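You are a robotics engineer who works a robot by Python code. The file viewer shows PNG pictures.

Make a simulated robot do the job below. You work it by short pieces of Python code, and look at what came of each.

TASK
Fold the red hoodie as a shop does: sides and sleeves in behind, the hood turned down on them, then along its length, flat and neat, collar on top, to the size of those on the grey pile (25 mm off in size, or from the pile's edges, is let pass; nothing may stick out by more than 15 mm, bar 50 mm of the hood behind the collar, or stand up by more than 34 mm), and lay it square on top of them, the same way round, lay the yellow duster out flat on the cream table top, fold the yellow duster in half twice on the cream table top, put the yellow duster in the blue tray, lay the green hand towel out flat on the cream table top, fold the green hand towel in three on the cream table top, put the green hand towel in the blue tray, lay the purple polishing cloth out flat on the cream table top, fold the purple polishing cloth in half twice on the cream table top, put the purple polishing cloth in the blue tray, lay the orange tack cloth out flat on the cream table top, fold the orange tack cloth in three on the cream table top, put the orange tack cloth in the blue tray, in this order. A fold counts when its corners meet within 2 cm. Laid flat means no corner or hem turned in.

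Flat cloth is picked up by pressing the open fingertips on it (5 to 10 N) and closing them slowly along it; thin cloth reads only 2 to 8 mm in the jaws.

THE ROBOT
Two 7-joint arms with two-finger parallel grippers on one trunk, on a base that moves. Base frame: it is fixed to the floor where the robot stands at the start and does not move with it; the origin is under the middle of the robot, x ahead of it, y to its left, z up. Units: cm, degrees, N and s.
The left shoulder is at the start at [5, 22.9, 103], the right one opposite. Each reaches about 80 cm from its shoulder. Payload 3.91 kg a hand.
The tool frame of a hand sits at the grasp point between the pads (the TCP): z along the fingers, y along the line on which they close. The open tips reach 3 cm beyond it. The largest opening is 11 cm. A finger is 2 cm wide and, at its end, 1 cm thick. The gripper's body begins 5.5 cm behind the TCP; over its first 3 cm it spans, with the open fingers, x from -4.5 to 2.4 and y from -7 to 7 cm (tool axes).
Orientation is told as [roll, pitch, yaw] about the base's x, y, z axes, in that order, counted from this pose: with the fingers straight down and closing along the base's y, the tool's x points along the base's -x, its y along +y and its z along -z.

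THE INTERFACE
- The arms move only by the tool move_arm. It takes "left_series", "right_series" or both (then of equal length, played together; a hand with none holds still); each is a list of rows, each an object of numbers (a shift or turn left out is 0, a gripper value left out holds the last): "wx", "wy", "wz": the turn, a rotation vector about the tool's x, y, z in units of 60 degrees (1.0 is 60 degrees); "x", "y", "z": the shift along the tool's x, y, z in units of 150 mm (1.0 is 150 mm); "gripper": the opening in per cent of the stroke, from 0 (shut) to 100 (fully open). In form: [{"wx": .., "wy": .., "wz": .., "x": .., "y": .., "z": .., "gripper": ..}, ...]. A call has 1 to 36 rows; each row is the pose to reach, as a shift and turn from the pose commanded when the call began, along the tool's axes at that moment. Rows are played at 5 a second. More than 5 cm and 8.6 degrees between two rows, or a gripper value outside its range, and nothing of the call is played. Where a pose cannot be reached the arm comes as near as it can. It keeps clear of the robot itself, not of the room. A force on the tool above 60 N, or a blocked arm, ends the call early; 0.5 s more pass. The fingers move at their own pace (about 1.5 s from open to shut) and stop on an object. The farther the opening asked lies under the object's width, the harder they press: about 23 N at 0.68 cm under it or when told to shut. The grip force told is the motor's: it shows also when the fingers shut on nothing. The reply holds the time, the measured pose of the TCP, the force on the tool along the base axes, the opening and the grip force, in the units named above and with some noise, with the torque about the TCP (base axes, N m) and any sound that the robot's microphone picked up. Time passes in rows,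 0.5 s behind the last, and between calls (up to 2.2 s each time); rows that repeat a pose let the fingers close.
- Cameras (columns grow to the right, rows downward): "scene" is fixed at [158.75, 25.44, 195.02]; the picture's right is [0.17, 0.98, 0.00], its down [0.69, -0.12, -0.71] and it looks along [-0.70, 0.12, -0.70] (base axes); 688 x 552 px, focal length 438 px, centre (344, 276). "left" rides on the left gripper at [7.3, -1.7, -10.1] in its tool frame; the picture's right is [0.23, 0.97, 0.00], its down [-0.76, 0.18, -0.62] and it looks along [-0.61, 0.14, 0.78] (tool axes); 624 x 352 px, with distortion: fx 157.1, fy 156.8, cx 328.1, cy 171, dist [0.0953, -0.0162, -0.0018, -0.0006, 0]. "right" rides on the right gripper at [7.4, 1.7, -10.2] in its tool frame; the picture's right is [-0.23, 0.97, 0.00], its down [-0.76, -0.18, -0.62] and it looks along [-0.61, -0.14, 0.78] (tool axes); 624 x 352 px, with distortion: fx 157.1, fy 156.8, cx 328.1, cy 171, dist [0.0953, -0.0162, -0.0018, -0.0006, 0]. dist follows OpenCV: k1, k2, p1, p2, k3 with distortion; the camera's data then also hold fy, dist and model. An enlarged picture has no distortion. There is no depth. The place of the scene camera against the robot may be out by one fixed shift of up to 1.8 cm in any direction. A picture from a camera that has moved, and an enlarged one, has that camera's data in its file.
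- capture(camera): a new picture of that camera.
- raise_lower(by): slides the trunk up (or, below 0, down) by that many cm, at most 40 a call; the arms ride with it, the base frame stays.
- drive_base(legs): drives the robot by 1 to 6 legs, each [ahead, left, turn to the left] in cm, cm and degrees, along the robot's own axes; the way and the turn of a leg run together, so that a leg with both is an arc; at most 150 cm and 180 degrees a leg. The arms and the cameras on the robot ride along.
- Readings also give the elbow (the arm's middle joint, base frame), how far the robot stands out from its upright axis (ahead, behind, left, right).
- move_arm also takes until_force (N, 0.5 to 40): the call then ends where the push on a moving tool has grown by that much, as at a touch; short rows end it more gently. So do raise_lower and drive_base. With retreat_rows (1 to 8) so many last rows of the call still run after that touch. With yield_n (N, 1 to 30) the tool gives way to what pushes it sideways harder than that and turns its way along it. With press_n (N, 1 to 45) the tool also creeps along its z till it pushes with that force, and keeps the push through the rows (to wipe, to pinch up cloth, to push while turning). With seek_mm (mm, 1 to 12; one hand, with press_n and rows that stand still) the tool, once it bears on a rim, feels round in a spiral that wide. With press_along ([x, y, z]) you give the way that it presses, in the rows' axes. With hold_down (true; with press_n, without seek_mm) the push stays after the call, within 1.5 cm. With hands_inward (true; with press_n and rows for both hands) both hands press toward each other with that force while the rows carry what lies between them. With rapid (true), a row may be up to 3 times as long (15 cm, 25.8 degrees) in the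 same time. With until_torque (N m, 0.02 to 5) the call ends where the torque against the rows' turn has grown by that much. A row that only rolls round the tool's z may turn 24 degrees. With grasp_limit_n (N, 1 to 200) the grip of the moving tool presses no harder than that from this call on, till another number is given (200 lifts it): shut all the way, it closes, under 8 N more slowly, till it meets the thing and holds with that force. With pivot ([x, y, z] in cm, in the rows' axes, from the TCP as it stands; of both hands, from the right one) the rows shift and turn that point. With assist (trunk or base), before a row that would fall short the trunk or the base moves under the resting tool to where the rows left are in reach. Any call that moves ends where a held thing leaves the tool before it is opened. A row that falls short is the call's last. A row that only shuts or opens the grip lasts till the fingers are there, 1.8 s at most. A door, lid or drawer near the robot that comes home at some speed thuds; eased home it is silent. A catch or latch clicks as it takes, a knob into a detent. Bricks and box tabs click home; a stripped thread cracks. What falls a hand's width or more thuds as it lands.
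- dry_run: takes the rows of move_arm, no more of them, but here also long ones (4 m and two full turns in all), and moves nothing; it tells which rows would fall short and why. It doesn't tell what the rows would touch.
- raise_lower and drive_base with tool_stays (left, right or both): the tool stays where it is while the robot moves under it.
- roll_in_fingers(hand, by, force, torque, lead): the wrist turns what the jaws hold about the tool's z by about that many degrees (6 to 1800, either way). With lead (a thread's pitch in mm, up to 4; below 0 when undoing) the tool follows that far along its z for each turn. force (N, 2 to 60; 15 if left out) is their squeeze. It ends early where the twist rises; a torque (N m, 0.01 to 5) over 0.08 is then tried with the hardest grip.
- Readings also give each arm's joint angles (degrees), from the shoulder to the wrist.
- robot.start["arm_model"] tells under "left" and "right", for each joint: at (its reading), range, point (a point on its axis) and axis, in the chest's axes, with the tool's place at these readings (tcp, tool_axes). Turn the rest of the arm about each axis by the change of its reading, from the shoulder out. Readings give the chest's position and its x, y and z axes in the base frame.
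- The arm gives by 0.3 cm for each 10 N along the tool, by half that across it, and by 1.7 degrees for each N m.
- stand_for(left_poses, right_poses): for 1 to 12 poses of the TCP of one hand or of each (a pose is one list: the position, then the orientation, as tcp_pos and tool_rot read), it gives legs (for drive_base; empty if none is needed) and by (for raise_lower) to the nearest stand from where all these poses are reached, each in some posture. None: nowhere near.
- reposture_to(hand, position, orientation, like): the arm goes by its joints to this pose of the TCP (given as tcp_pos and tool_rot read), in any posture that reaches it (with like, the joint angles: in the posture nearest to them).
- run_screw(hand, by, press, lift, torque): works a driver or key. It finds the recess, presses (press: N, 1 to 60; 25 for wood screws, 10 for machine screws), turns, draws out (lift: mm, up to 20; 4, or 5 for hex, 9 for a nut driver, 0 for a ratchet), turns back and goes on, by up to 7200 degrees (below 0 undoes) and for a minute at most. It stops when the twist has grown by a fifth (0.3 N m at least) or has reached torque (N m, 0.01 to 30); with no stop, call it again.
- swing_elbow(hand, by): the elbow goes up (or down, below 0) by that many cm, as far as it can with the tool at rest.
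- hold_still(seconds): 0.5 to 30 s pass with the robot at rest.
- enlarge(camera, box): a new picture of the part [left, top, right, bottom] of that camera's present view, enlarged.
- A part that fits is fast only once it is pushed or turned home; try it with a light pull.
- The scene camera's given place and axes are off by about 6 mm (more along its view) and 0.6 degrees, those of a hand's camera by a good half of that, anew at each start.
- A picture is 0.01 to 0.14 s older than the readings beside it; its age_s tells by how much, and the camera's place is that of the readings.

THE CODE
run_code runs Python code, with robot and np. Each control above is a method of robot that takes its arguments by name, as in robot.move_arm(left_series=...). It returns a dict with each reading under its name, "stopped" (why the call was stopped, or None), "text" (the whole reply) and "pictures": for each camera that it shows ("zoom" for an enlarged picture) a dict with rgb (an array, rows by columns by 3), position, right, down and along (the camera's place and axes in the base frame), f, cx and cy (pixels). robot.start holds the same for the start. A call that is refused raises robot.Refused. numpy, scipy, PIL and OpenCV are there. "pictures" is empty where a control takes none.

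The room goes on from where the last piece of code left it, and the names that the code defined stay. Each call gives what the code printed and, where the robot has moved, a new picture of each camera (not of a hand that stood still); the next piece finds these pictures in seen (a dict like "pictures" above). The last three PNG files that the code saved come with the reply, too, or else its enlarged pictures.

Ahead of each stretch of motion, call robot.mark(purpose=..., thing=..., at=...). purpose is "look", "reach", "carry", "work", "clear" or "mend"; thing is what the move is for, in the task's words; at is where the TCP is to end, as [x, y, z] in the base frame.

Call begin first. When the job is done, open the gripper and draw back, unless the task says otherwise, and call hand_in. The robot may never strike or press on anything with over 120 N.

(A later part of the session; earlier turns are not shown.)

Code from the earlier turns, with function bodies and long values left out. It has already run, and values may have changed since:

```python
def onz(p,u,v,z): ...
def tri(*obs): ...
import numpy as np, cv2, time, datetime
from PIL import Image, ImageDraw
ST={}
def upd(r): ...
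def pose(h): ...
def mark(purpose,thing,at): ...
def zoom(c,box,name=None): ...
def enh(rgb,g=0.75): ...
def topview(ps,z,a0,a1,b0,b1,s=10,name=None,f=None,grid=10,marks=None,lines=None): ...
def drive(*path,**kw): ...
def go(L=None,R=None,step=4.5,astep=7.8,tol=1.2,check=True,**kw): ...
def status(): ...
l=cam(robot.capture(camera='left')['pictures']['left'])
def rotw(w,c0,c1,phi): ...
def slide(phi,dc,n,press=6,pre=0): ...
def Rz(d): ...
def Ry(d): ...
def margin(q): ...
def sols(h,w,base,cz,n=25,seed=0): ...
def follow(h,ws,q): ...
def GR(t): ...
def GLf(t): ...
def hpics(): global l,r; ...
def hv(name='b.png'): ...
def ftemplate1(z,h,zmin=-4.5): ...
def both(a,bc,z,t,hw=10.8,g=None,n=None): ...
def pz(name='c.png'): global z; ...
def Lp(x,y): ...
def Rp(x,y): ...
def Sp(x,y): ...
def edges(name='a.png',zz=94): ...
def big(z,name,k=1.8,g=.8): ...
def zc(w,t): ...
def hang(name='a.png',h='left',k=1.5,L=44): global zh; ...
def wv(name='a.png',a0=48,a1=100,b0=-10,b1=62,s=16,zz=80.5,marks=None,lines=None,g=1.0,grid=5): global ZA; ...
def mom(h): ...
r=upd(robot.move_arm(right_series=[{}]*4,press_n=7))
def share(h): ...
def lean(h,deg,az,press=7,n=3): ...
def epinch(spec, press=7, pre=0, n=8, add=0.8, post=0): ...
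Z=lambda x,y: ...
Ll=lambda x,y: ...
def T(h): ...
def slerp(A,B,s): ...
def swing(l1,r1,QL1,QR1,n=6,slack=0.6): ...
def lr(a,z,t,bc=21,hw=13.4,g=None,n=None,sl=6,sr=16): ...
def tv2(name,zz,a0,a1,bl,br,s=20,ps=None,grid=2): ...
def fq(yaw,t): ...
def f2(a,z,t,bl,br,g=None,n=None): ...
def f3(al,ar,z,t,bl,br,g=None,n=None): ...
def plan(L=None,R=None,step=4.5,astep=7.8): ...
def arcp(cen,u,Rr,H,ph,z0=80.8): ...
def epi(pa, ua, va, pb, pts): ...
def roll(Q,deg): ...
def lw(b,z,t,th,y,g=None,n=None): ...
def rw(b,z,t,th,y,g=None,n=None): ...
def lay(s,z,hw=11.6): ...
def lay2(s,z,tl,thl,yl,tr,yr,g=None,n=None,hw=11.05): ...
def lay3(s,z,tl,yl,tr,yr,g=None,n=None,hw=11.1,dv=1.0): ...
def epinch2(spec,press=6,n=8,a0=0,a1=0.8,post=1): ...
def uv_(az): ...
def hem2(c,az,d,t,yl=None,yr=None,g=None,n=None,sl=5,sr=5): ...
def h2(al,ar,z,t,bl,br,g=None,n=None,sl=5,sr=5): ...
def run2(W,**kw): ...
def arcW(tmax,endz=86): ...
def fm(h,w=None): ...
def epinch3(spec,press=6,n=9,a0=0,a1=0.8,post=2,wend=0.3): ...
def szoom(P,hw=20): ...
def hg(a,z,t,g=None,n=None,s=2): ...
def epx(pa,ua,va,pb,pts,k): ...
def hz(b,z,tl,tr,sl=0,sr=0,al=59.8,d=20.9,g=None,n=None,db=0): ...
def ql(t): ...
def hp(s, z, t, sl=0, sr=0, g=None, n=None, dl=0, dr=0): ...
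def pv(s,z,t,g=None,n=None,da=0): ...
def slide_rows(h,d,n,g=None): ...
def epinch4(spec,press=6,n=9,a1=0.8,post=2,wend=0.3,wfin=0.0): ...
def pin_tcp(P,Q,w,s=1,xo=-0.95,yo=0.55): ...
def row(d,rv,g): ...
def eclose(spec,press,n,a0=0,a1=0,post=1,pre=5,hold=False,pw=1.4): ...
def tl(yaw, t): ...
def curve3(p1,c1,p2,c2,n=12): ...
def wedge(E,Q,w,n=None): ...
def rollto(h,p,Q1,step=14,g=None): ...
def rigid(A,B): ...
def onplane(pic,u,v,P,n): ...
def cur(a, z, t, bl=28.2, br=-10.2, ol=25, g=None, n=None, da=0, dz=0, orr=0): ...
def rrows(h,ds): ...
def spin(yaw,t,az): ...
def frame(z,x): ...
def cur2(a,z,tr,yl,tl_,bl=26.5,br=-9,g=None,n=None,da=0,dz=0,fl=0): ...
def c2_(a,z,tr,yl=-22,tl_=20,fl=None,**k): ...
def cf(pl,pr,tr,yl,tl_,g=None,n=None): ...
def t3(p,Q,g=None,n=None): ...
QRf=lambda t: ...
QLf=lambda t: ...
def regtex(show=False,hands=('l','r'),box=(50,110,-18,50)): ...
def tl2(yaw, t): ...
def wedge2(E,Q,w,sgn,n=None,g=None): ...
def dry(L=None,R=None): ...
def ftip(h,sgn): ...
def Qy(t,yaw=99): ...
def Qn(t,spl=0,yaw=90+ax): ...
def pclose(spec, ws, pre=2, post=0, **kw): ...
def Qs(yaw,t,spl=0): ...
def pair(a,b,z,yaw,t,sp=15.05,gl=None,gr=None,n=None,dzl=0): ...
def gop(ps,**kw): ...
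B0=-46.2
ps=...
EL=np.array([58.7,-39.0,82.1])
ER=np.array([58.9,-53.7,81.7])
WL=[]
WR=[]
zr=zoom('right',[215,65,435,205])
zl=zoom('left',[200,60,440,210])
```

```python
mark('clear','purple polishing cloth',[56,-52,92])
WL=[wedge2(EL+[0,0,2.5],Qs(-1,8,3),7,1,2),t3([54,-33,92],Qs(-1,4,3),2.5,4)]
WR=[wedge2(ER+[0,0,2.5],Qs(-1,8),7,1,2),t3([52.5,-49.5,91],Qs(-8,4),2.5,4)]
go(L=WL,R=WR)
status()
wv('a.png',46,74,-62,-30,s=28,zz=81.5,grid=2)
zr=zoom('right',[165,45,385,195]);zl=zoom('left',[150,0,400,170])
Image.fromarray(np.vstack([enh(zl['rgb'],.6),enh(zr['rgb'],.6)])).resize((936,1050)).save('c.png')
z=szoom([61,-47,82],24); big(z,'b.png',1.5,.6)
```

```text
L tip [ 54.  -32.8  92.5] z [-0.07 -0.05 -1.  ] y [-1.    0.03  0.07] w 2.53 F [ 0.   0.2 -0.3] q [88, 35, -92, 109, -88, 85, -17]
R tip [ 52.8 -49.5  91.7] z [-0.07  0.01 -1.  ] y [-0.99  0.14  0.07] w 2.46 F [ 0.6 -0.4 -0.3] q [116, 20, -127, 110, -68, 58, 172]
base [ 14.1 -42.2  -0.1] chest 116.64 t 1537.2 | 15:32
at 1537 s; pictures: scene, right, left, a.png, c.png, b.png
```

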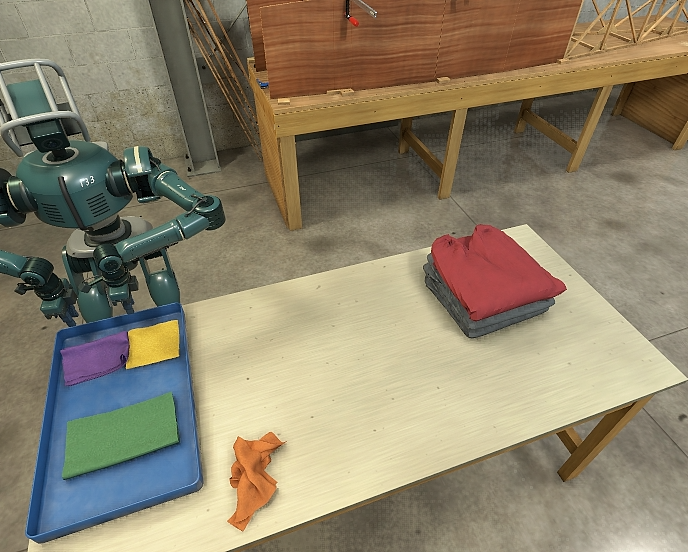

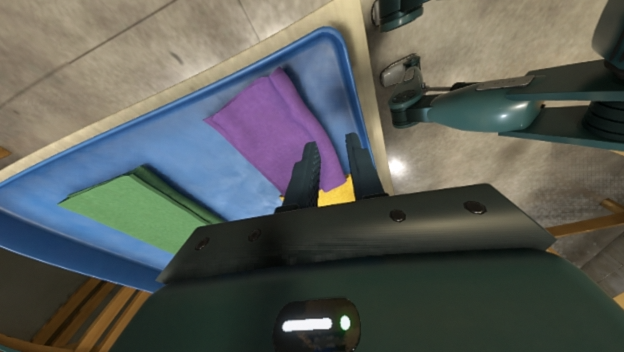

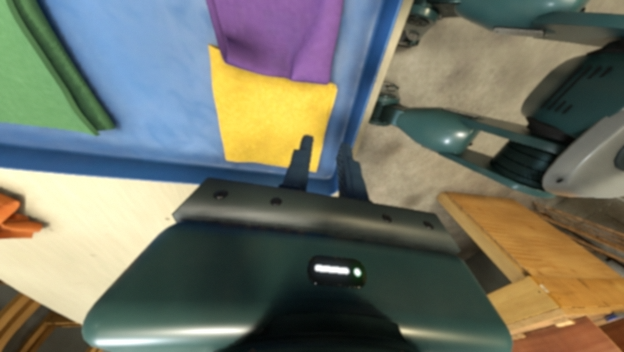

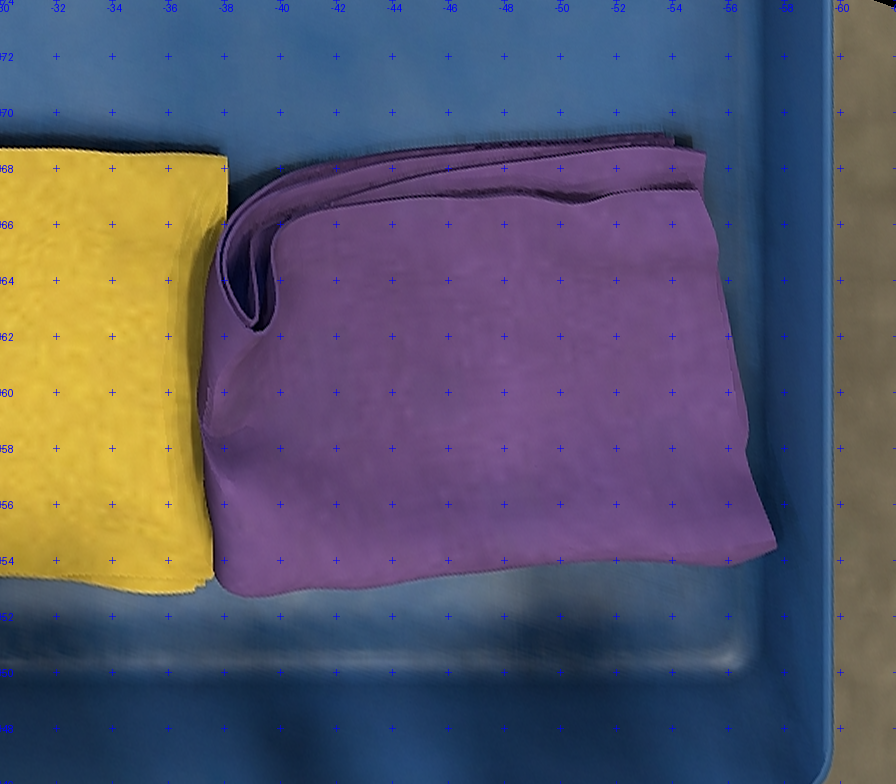

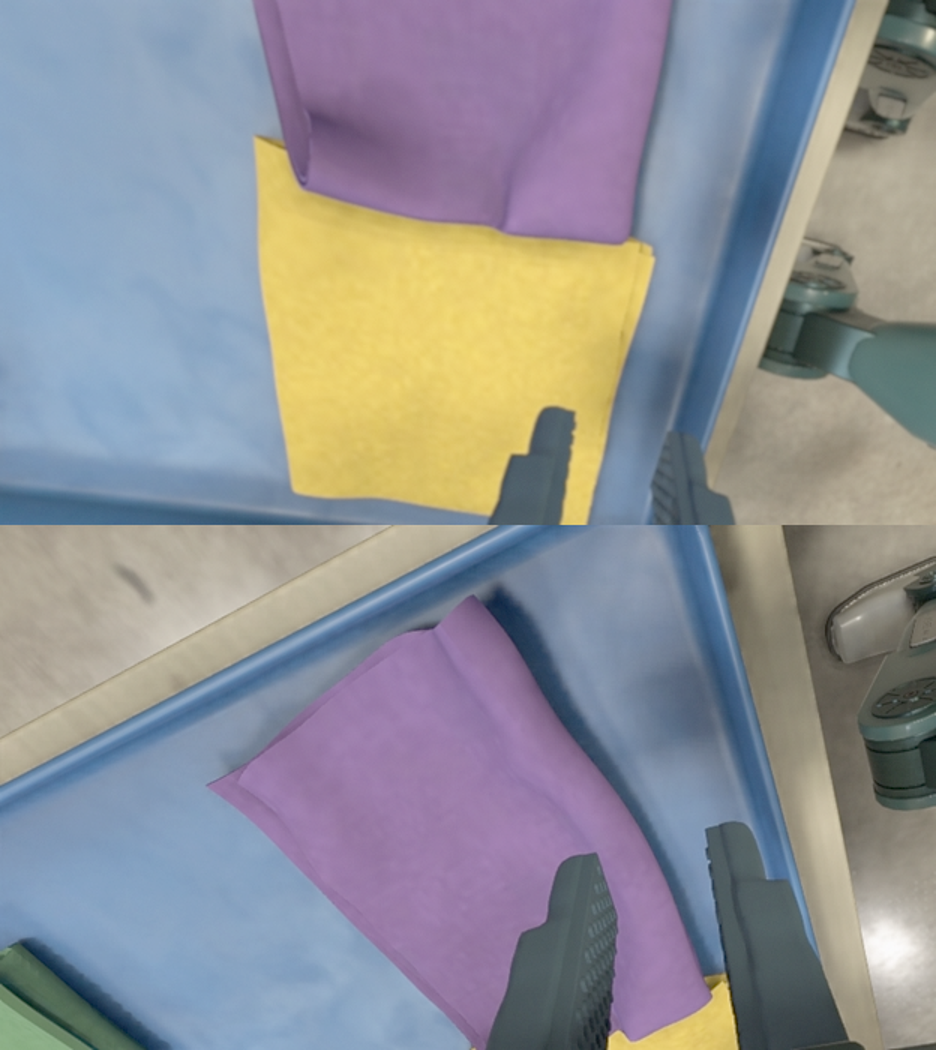

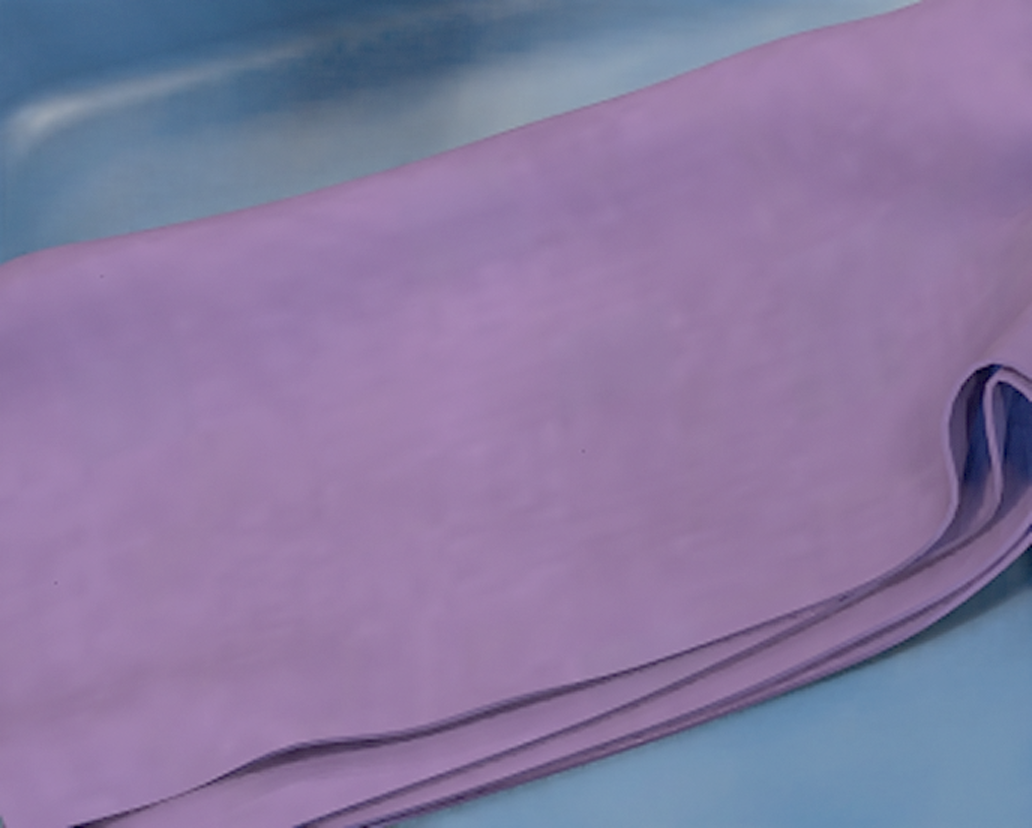

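```python
zs=szoom([68,-54.5,82],6); big(zs,'a.png',1.2,.6)
zr=zoom('right',[190,100,240,140]); big(zr,'b.png',1.4,.6)
zs2=szoom([56,-55.5,82],7); 
zr2=zoom('right',[250,55,310,100]); 
Image.fromarray(np.vstack([enh(zs2['rgb'],.6)[:, :624],enh(zr2['rgb'],.6)])).save('c.png')
print(zs['rgb'].shape,zr['rgb'].shape)
```

```text
(552, 688, 3) (350, 624, 3)
at 1537 s; pictures: a.png, b.png, c.png
```

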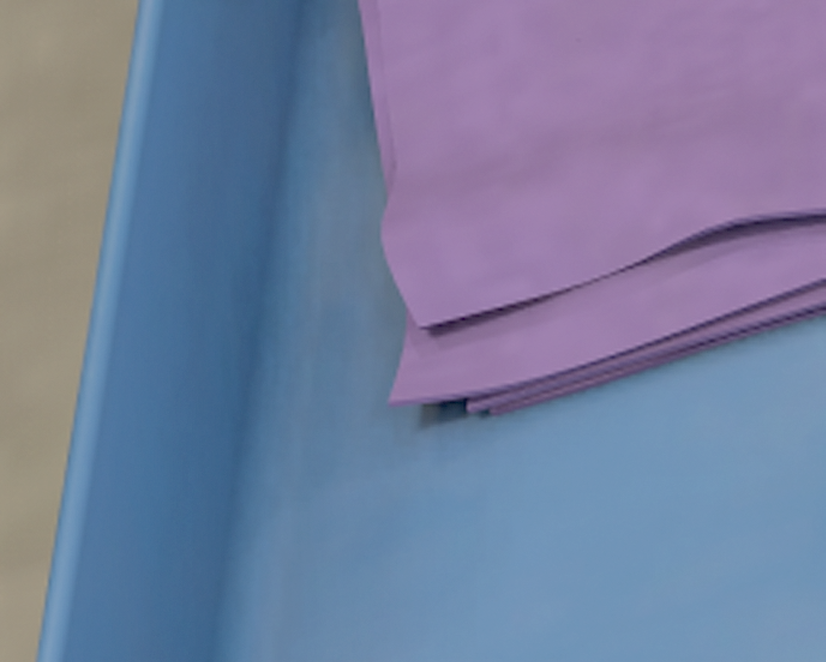

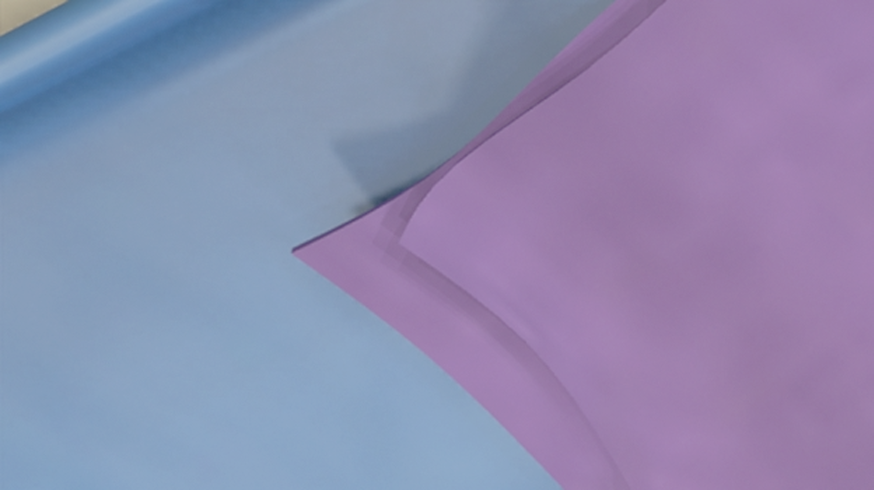

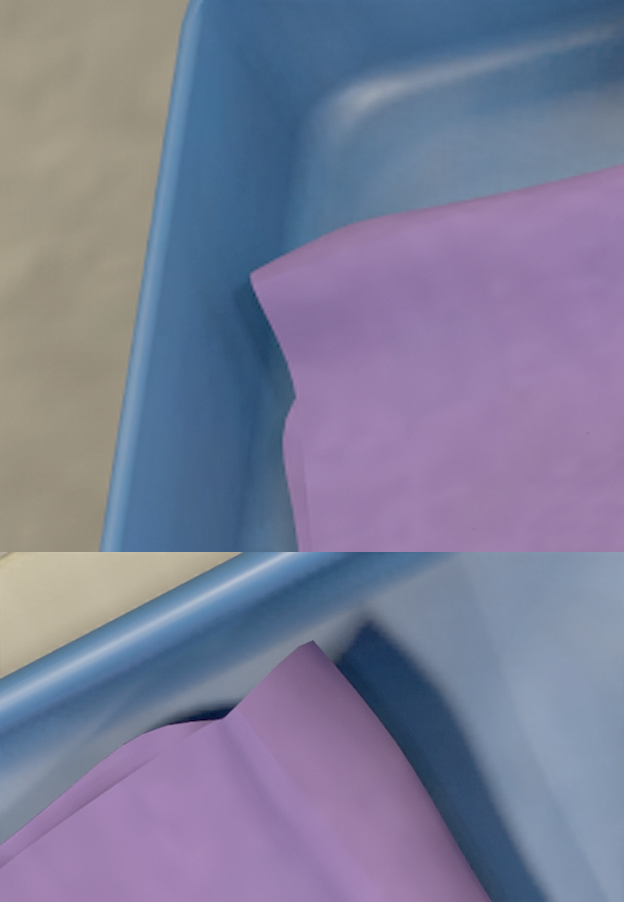

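```python
c3=tri((zs,388/1.2,404/1.2),(zr,292/1.4,250/1.4));c4=tri((zs,421/1.2,327/1.2),(zr,399/1.4,240/1.4))
print(c3,c4,np.linalg.norm(c3[0]-c4[0]))
for zz in(81.1,81.3,81.5): print('c1,c2',onz(zs,492/1.2,414/1.2,zz).round(2),onz(zs,470/1.2,411/1.2,zz+.2).round(2))
print('near',tri((zs2,250,275),(zr2,313,641-552)),tri((zs2,295,398),(zr2,226,717-552)))
zs3=szoom([63,-38,84],9);zl=zoom('left',[205,20,305,90])
Image.fromarray(np.vstack([enh(zs3['rgb'],.6)[:, :624],enh(zl['rgb'],.6)])).save('c.png')
zr3=zoom('right',[245,55,365,200]);big(zr3,'b.png',1.7,.5)
```

```text
(array([ 68.40555608, -54.89917106,  81.38169666]), [0.36, 0.36]) (array([ 67.16664221, -54.53335778,  81.47989767]), [0.34, 0.34]) 1.2955193432120895
c1,c2 [ 68.96 -53.87  81.1 ] [ 68.95 -54.1   81.3 ]
c1,c2 [ 69.12 -53.78  81.3 ] [ 69.12 -54.    81.5 ]
c1,c2 [ 69.28 -53.68  81.5 ] [ 69.28 -53.91  81.7 ]
near (array([ 55.38726053, -56.70856002,  82.59808412]), [0.49, 0.49]) (array([ 57.44592496, -56.31614559,  81.08723813]), [0.5, 0.5])
at 1537 s; pictures: c.png, b.png
```

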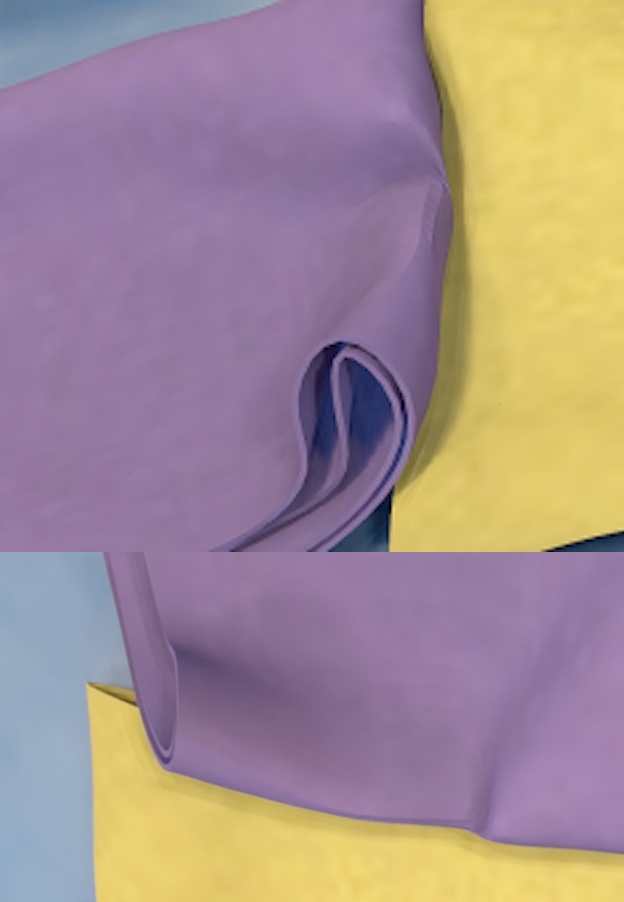

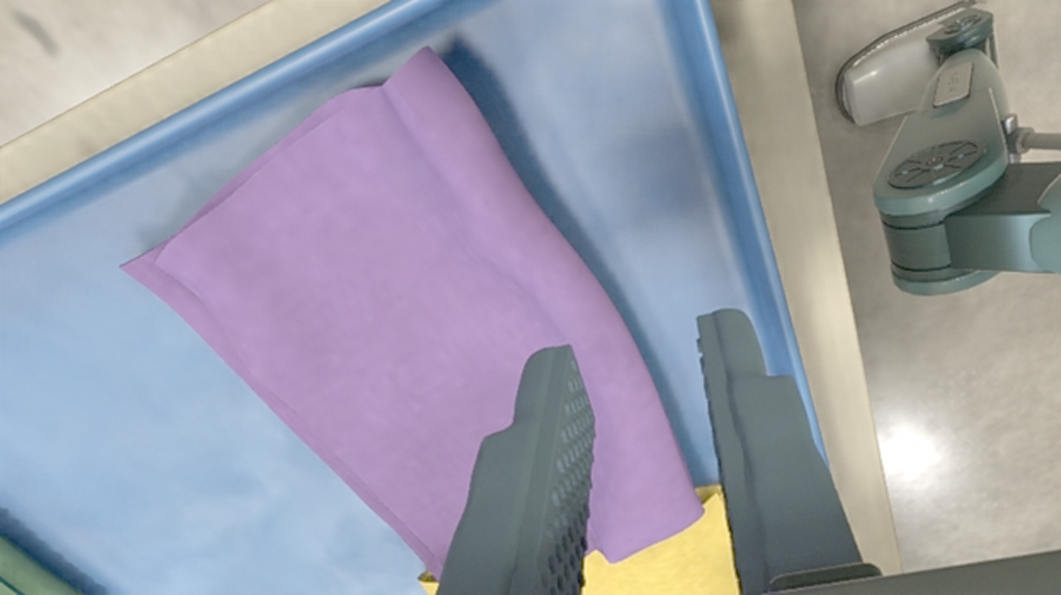

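```python
print('curl top',tri((zs3,340,343),(zl,167,768-552)),'kink',tri((zs3,445,182),(zl,475,830-552)))
mark('mend','purple polishing cloth',[66.3,-53.2,84.7])
WL=[t3([62,-38,90],Qs(0,0,3),2.4,4),t3([65.2,-40.5,88.5],Qs(0,0,6),2.4,2)]
WR=[t3([61,-52,88],Qs(0,2),2.8,4),t3([66.3,-53.2,83.7],Qs(0,2),2.8,3)]
print(dry(WL,WR))
go(L=WL,R=WR)
status()
zr=zoom('right',[265,85,405,185]);zl=zoom('left',[240,50,420,190])
Image.fromarray(np.vstack([enh(zl['rgb'],.6),enh(zr['rgb'],.6)])).resize((936,1050)).save('c.png')
tv2('b.png',81.8,58,72,(-44,-32),(-58,-46),s=40,ps=(zl,zr),grid=1)
wv('a.png',46,74,-62,-30,s=28,zz=81.8,grid=2);
```

```text
curl top (array([ 64.81044193, -37.26159772,  84.75660424]), [0.74, 0.74]) kink (array([ 59.05071784, -36.62802336,  81.99564925]), [0.42, 0.42])
every row is in reach
L tip [ 65.4 -40.5  88.9] z [ 0.   -0.11 -0.99] y [-1. -0. -0.] w 2.34 F [ 0.4  0.2 -0.4] q [84, 16, -92, 77, -92, 79, -28]
R tip [ 66.2 -53.2  84.1] z [-0.03  0.01 -1.  ] y [-1.    0.    0.03] w 2.78 F [-1.4 -0.6  0.5] q [99, 17, -127, 76, -69, 61, 140]
base [ 14.1 -42.2  -0.1] chest 116.65 t 1539.7 | 15:34
at 1540 s; pictures: scene, right, left, c.png, b.png, a.png
```

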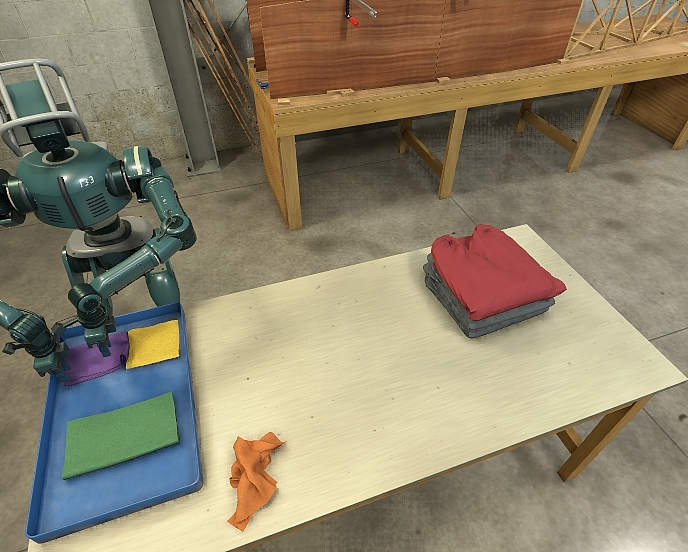

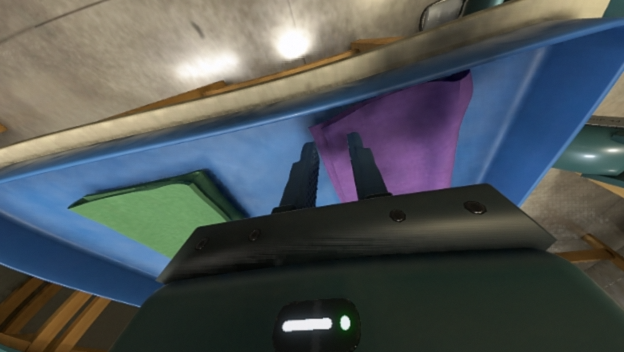

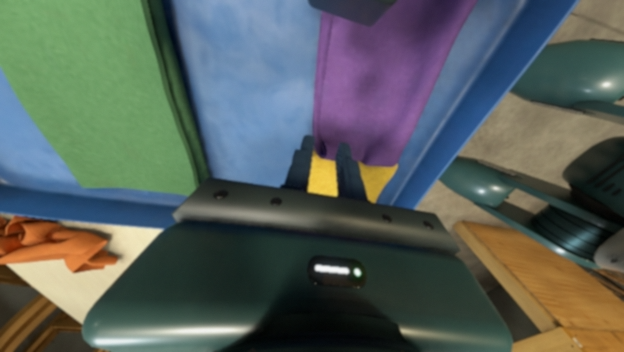

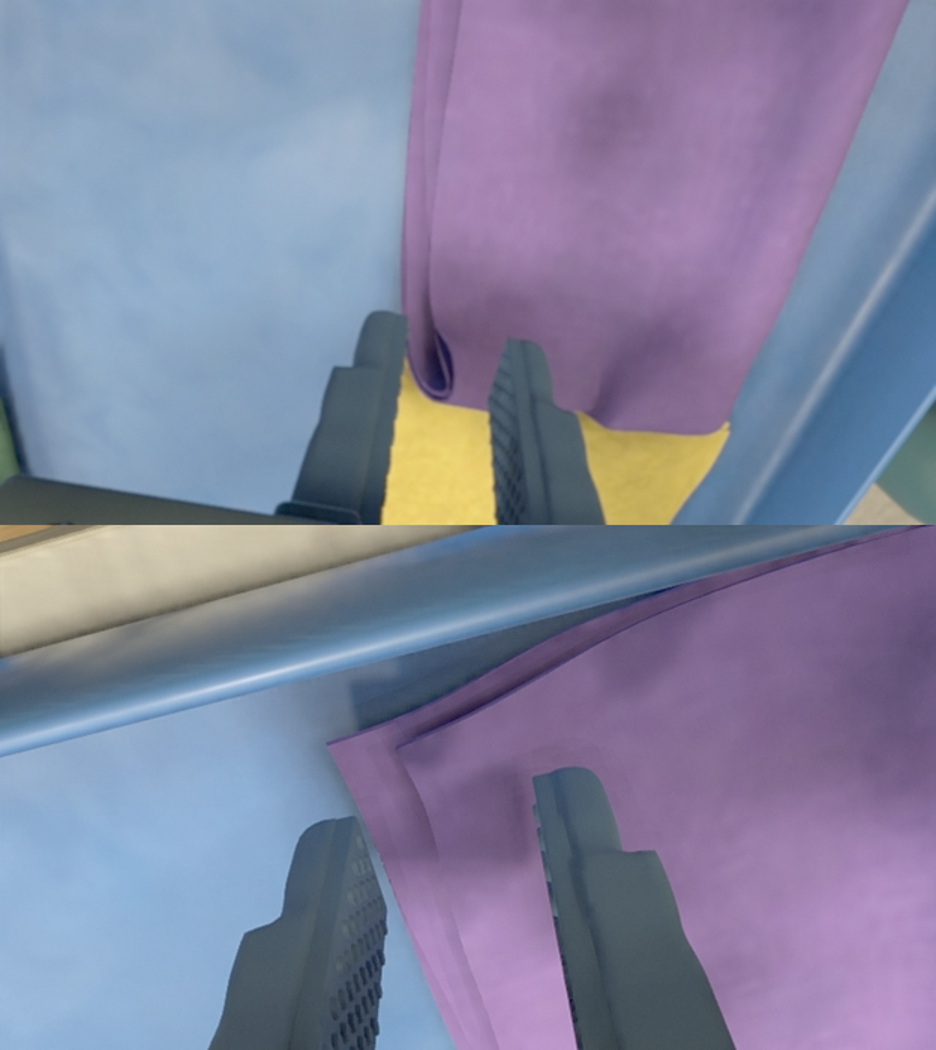

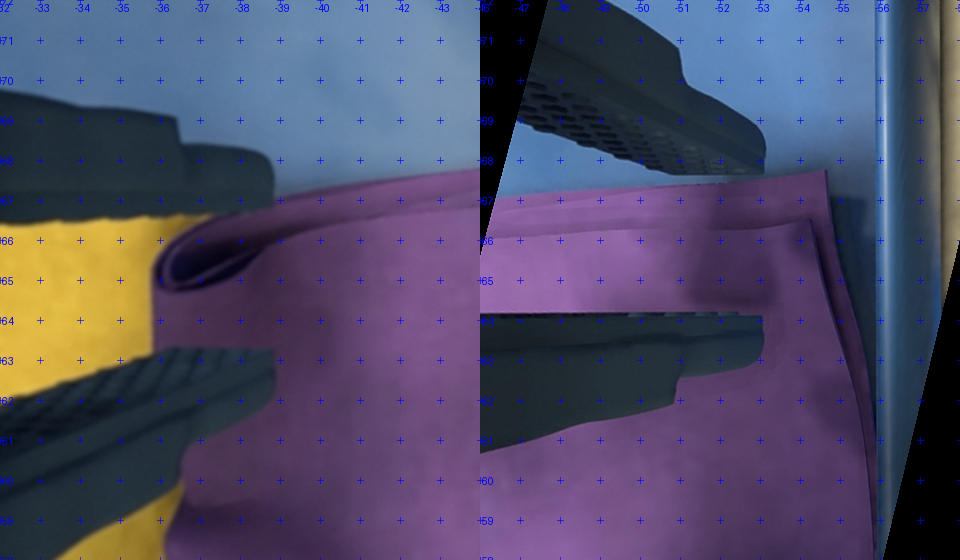

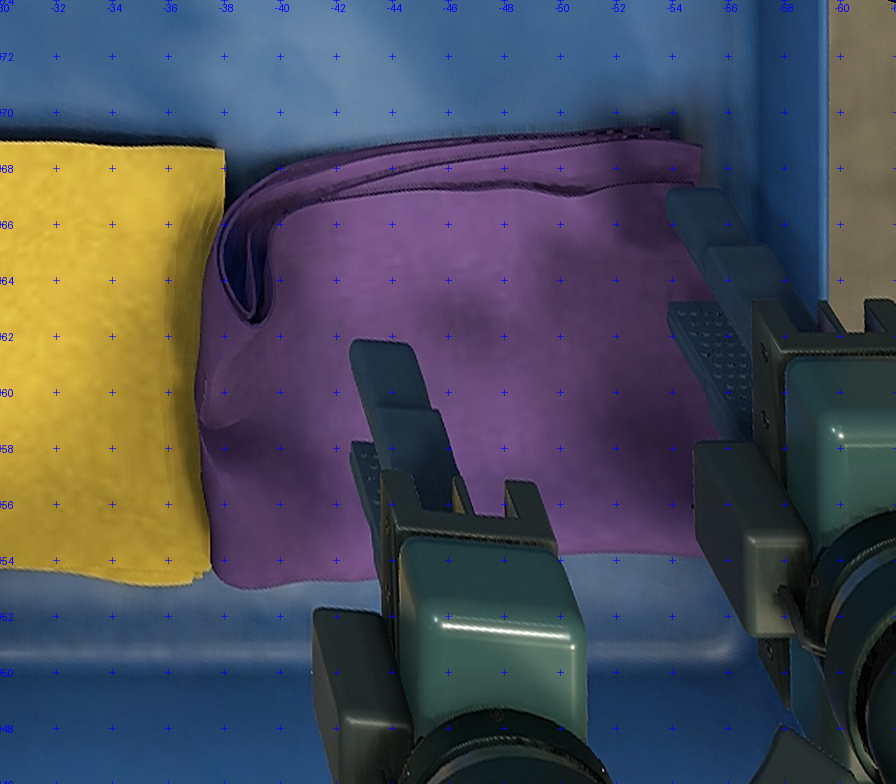

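```python
p,Q=pose('right')
go(L=[t3([64.6,-39.9,87.2],Qs(0,0,14),1.4,2),t3([64.2,-39.9,84.1],Qs(0,0,15),1.4,3)],R=[(p+[0.05,0,-1.2],Q,None,2),(p+[0.05,0,-2.2],Q,None,3)])
status()
go(L=[t3([64.3,-38.3,84.0],Qs(0,0,13),None,2),t3([64.5,-36.9,83.6],Qs(0,0,9),None,2),t3([64.7,-36.3,82.8],Qs(0,0,5),None,3)])
status()
zl=zoom('left',[240,60,420,200]);big(zl,'c.png',1.5,.6)
wv('a.png',46,74,-62,-30,s=28,zz=81.8,grid=2);
```

```text
L tip [ 64.  -39.8  84.7] z [ 0.   -0.25 -0.97] y [-1. -0. -0.] w 1.39 F [-0.2  0.7 -0.6] q [77, 22, -91, 82, -94, 69, -30]
R tip [ 66.  -53.2  82. ] z [-0.03  0.01 -1.  ] y [-1.    0.    0.03] w 2.78 F [-0.4  0.9 -0.2] q [96, 16, -128, 75, -71, 59, 141]
base [ 14.1 -42.2  -0.1] chest 116.65 t 1541.1 | 15:34
L tip [ 64.7 -36.2  83.1] z [-0.   -0.09 -1.  ] y [-1.  0.  0.] w 1.39 F [ 0.3  0.5 -0.1] q [78, 21, -95, 80, -96, 75, -31]
R tip [ 66.  -53.2  82. ] z [-0.03  0.01 -1.  ] y [-1.    0.    0.03] w 2.78 F [-0.6 -0.3  0.2] q [97, 16, -128, 75, -71, 59, 141]
base [ 14.1 -42.2  -0.1] chest 116.65 t 1543.1 | 15:34
at 1543 s; pictures: scene, right, left, c.png, a.png
```

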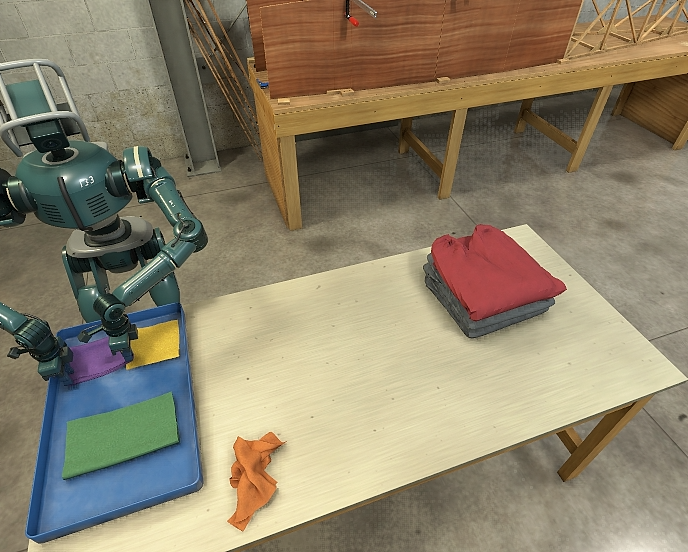

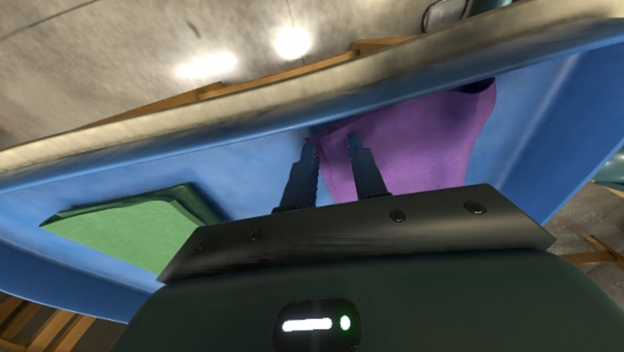

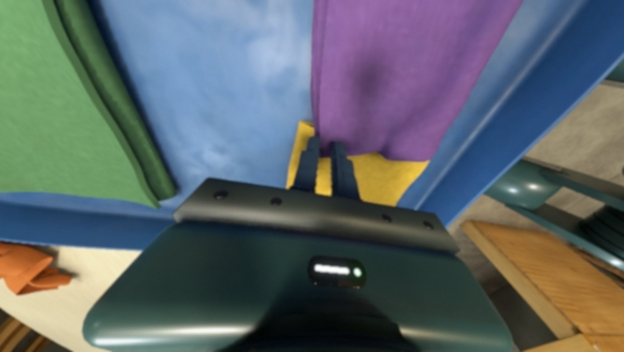

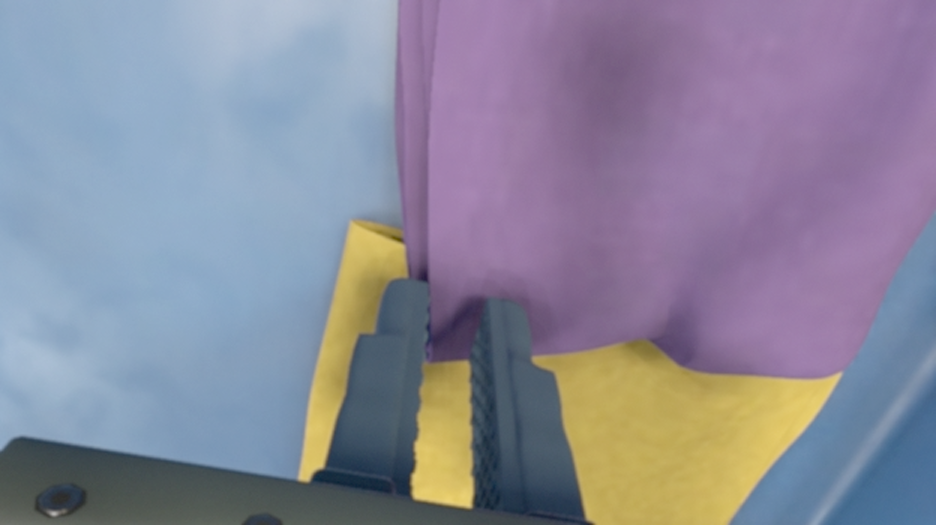

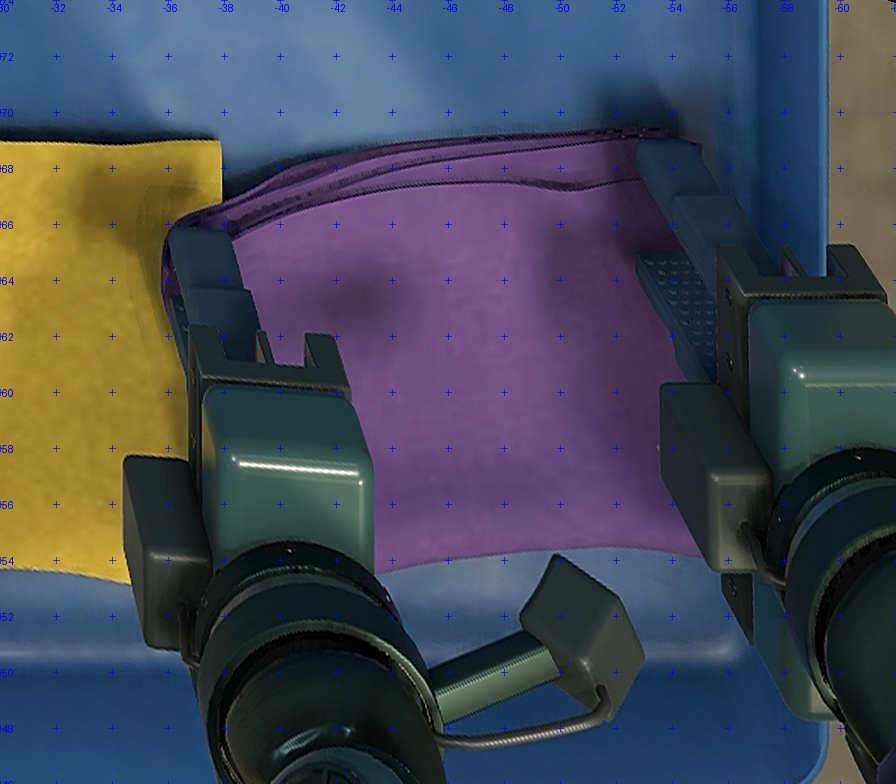

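```python
r_=upd(robot.move_arm(left_series=[{}]*5,right_series=[{}]*5,press_n=5));print(r_['stopped'])
status();print(ST['left_moment'],ST['right_moment'])
pl,Ql=pose('left')
go(L=[(pl+[0,0.2,2.5],Ql,None,2),t3([62,-30,91],Qs(0,0,3),2.0,3)])
zr=zoom('right',[275,105,385,175]);big(zr,'c.png',1.5,.5)
wv('a.png',46,74,-62,-30,s=28,zz=81.8,grid=2);status()
```

```text
None
L tip [ 64.8 -36.3  82.3] z [-0.   -0.09 -1.  ] y [-1.  0.  0.] w 1.4 F [ 0.8 -0.6  0.6] q [78, 21, -95, 78, -97, 74, -32]
R tip [ 66.2 -53.2  81.4] z [-0.03  0.01 -1.  ] y [-1.    0.    0.03] w 2.74 F [-1.5 -0.6  6. ] q [96, 16, -128, 74, -71, 58, 140]
base [ 14.1 -42.2  -0.1] chest 116.66 t 1544.5 | 15:34
[0.01, 0.01, -0.01] [0.0, 0.03, 0.01]
L tip [ 62.  -30.1  91.4] z [-0.   -0.06 -1.  ] y [-1.    0.01 -0.  ] w 2.05 F [ 0.1 -0.5 -0.3] q [86, 34, -92, 95, -92, 84, -29]
R tip [ 66.2 -53.1  81.4] z [-0.03  0.01 -1.  ] y [-1.    0.    0.03] w 2.74 F [-1.5 -0.2  5.7] q [96, 16, -128, 74, -71, 58, 140]
base [ 14.1 -42.2  -0.1] chest 116.65 t 1546.1 | 15:34
at 1546 s; pictures: scene, right, left, c.png, a.png
```

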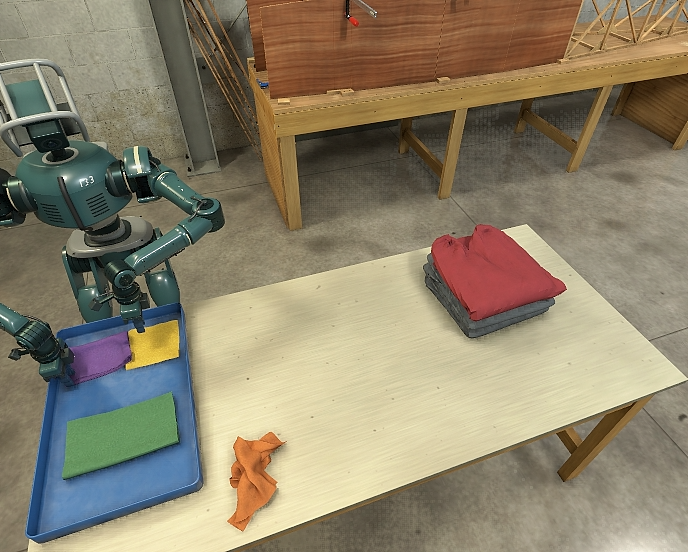

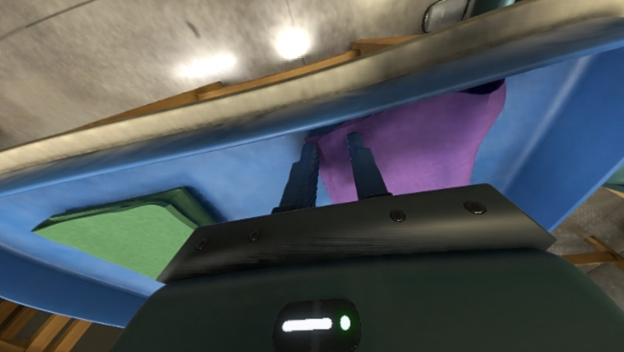

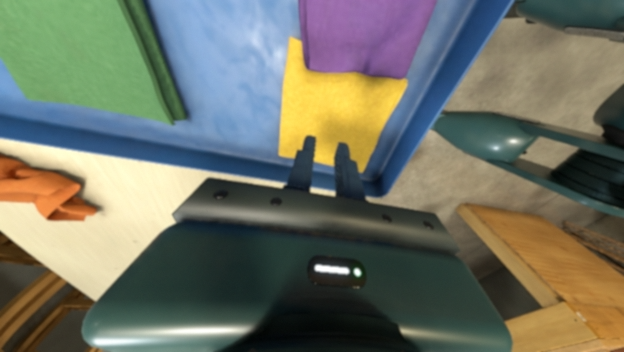

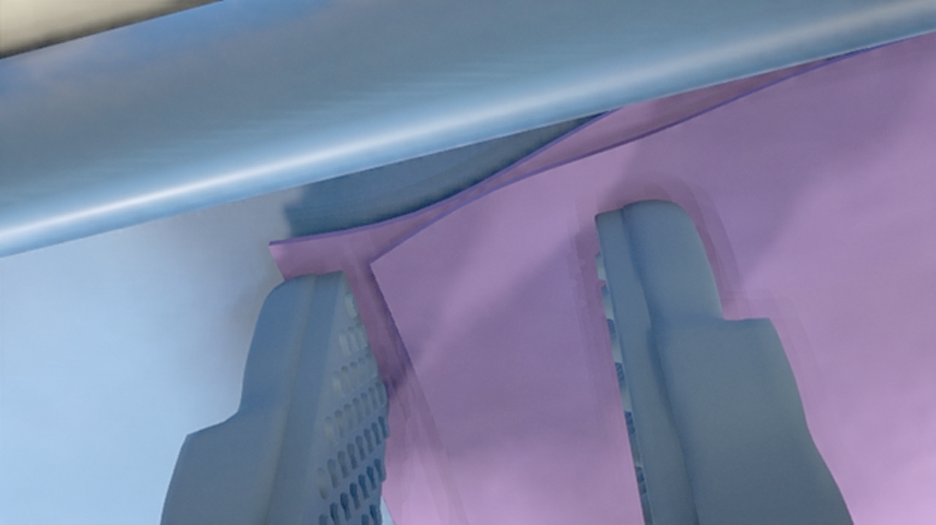

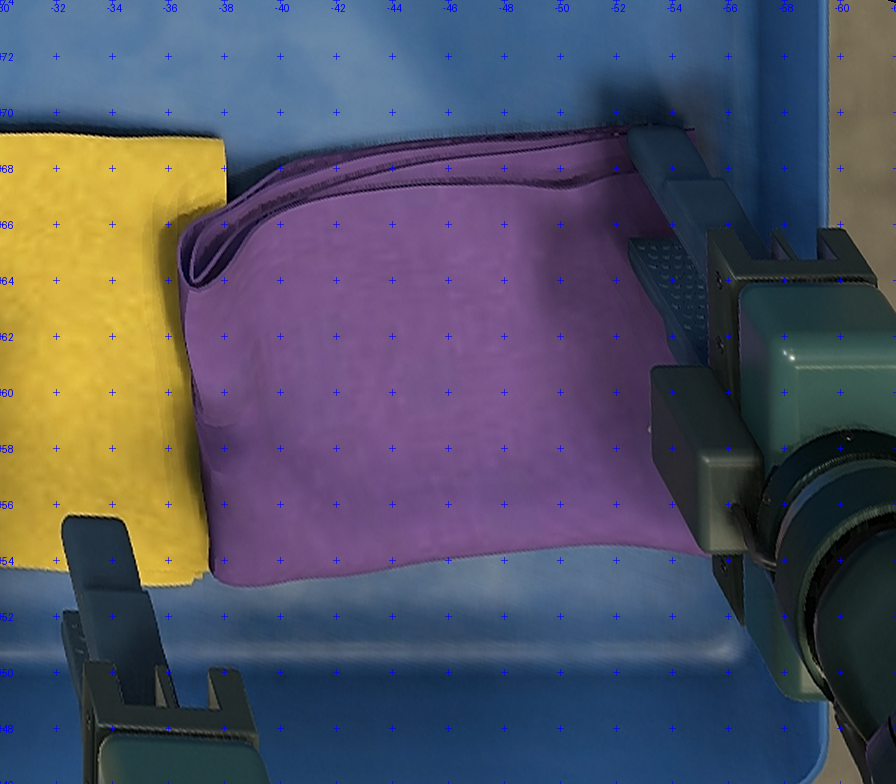

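```python
r_=eclose({'right':(2.75,0.0,[-1,0,0])},4,8,a0=-1.3,a1=-1.0,pre=3,post=2);print(r_['stopped'])
status()
zr=zoom('right',[275,105,385,175]);big(zr,'c.png',1.5,.5)
z=szoom([66,-53.5,82],7); big(z,'b.png',1.2,.6)
```

```text
None
L tip [ 62.  -30.1  91.4] z [ 0.   -0.06 -1.  ] y [-1.  0. -0.] w 2.05 F [-0.7  0.3 -1.2] q [86, 34, -92, 95, -92, 84, -29]
R tip [ 65.  -53.1  81.5] z [-0.02  0.01 -1.  ] y [-1.   -0.    0.02] w 0.21 F [ 0.8 -0.2  4.3] q [97, 17, -129, 79, -73, 56, 144]
base [ 14.1 -42.2  -0.1] chest 116.65 t 1548.9 | 15:35
at 1549 s; pictures: scene, right, c.png, b.png
```

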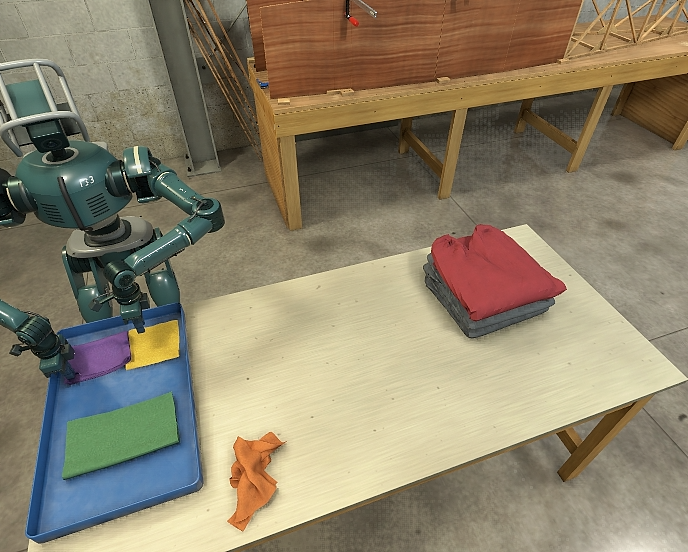

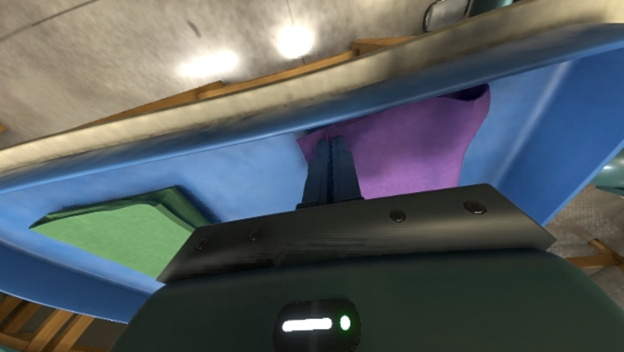

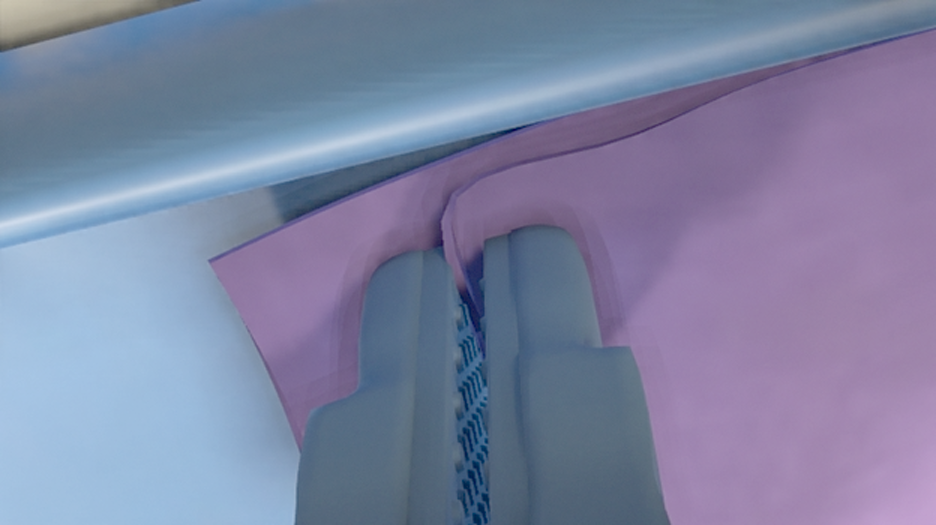

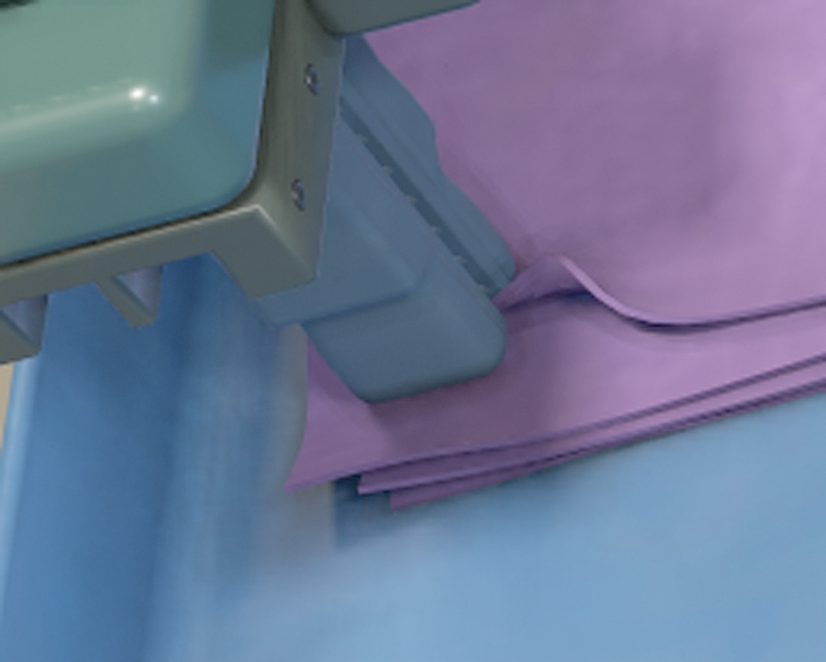

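```python
p,Q=pose('right')
go(R=[(p+[0.1,0,1.2],Q,None,1),(p+[0.9,0.1,2.0],Q,None,2),(p+[1.7,0.2,1.4],Q,None,2)])
status()
zr=zoom('right',[275,85,485,185]);big(zr,'c.png',1.7,.5)
z=szoom([66,-53.5,82],8); big(z,'b.png',1.2,.6)
```

```text
L tip [ 62.1 -30.2  91.3] z [-0.   -0.06 -1.  ] y [-1.  0. -0.] w 2.05 F [0.5 0.  0.7] q [86, 34, -92, 95, -92, 84, -29]
R tip [ 66.6 -53.1  82.7] z [-0.02  0.01 -1.  ] y [-1.    0.    0.02] w 0.21 F [-0.4 -0.1  1.4] q [97, 16, -127, 75, -71, 59, 140]
base [ 14.1 -42.2  -0.1] chest 116.59 t 1550.3 | 15:35
at 1550 s; pictures: scene, right, c.png, b.png
```

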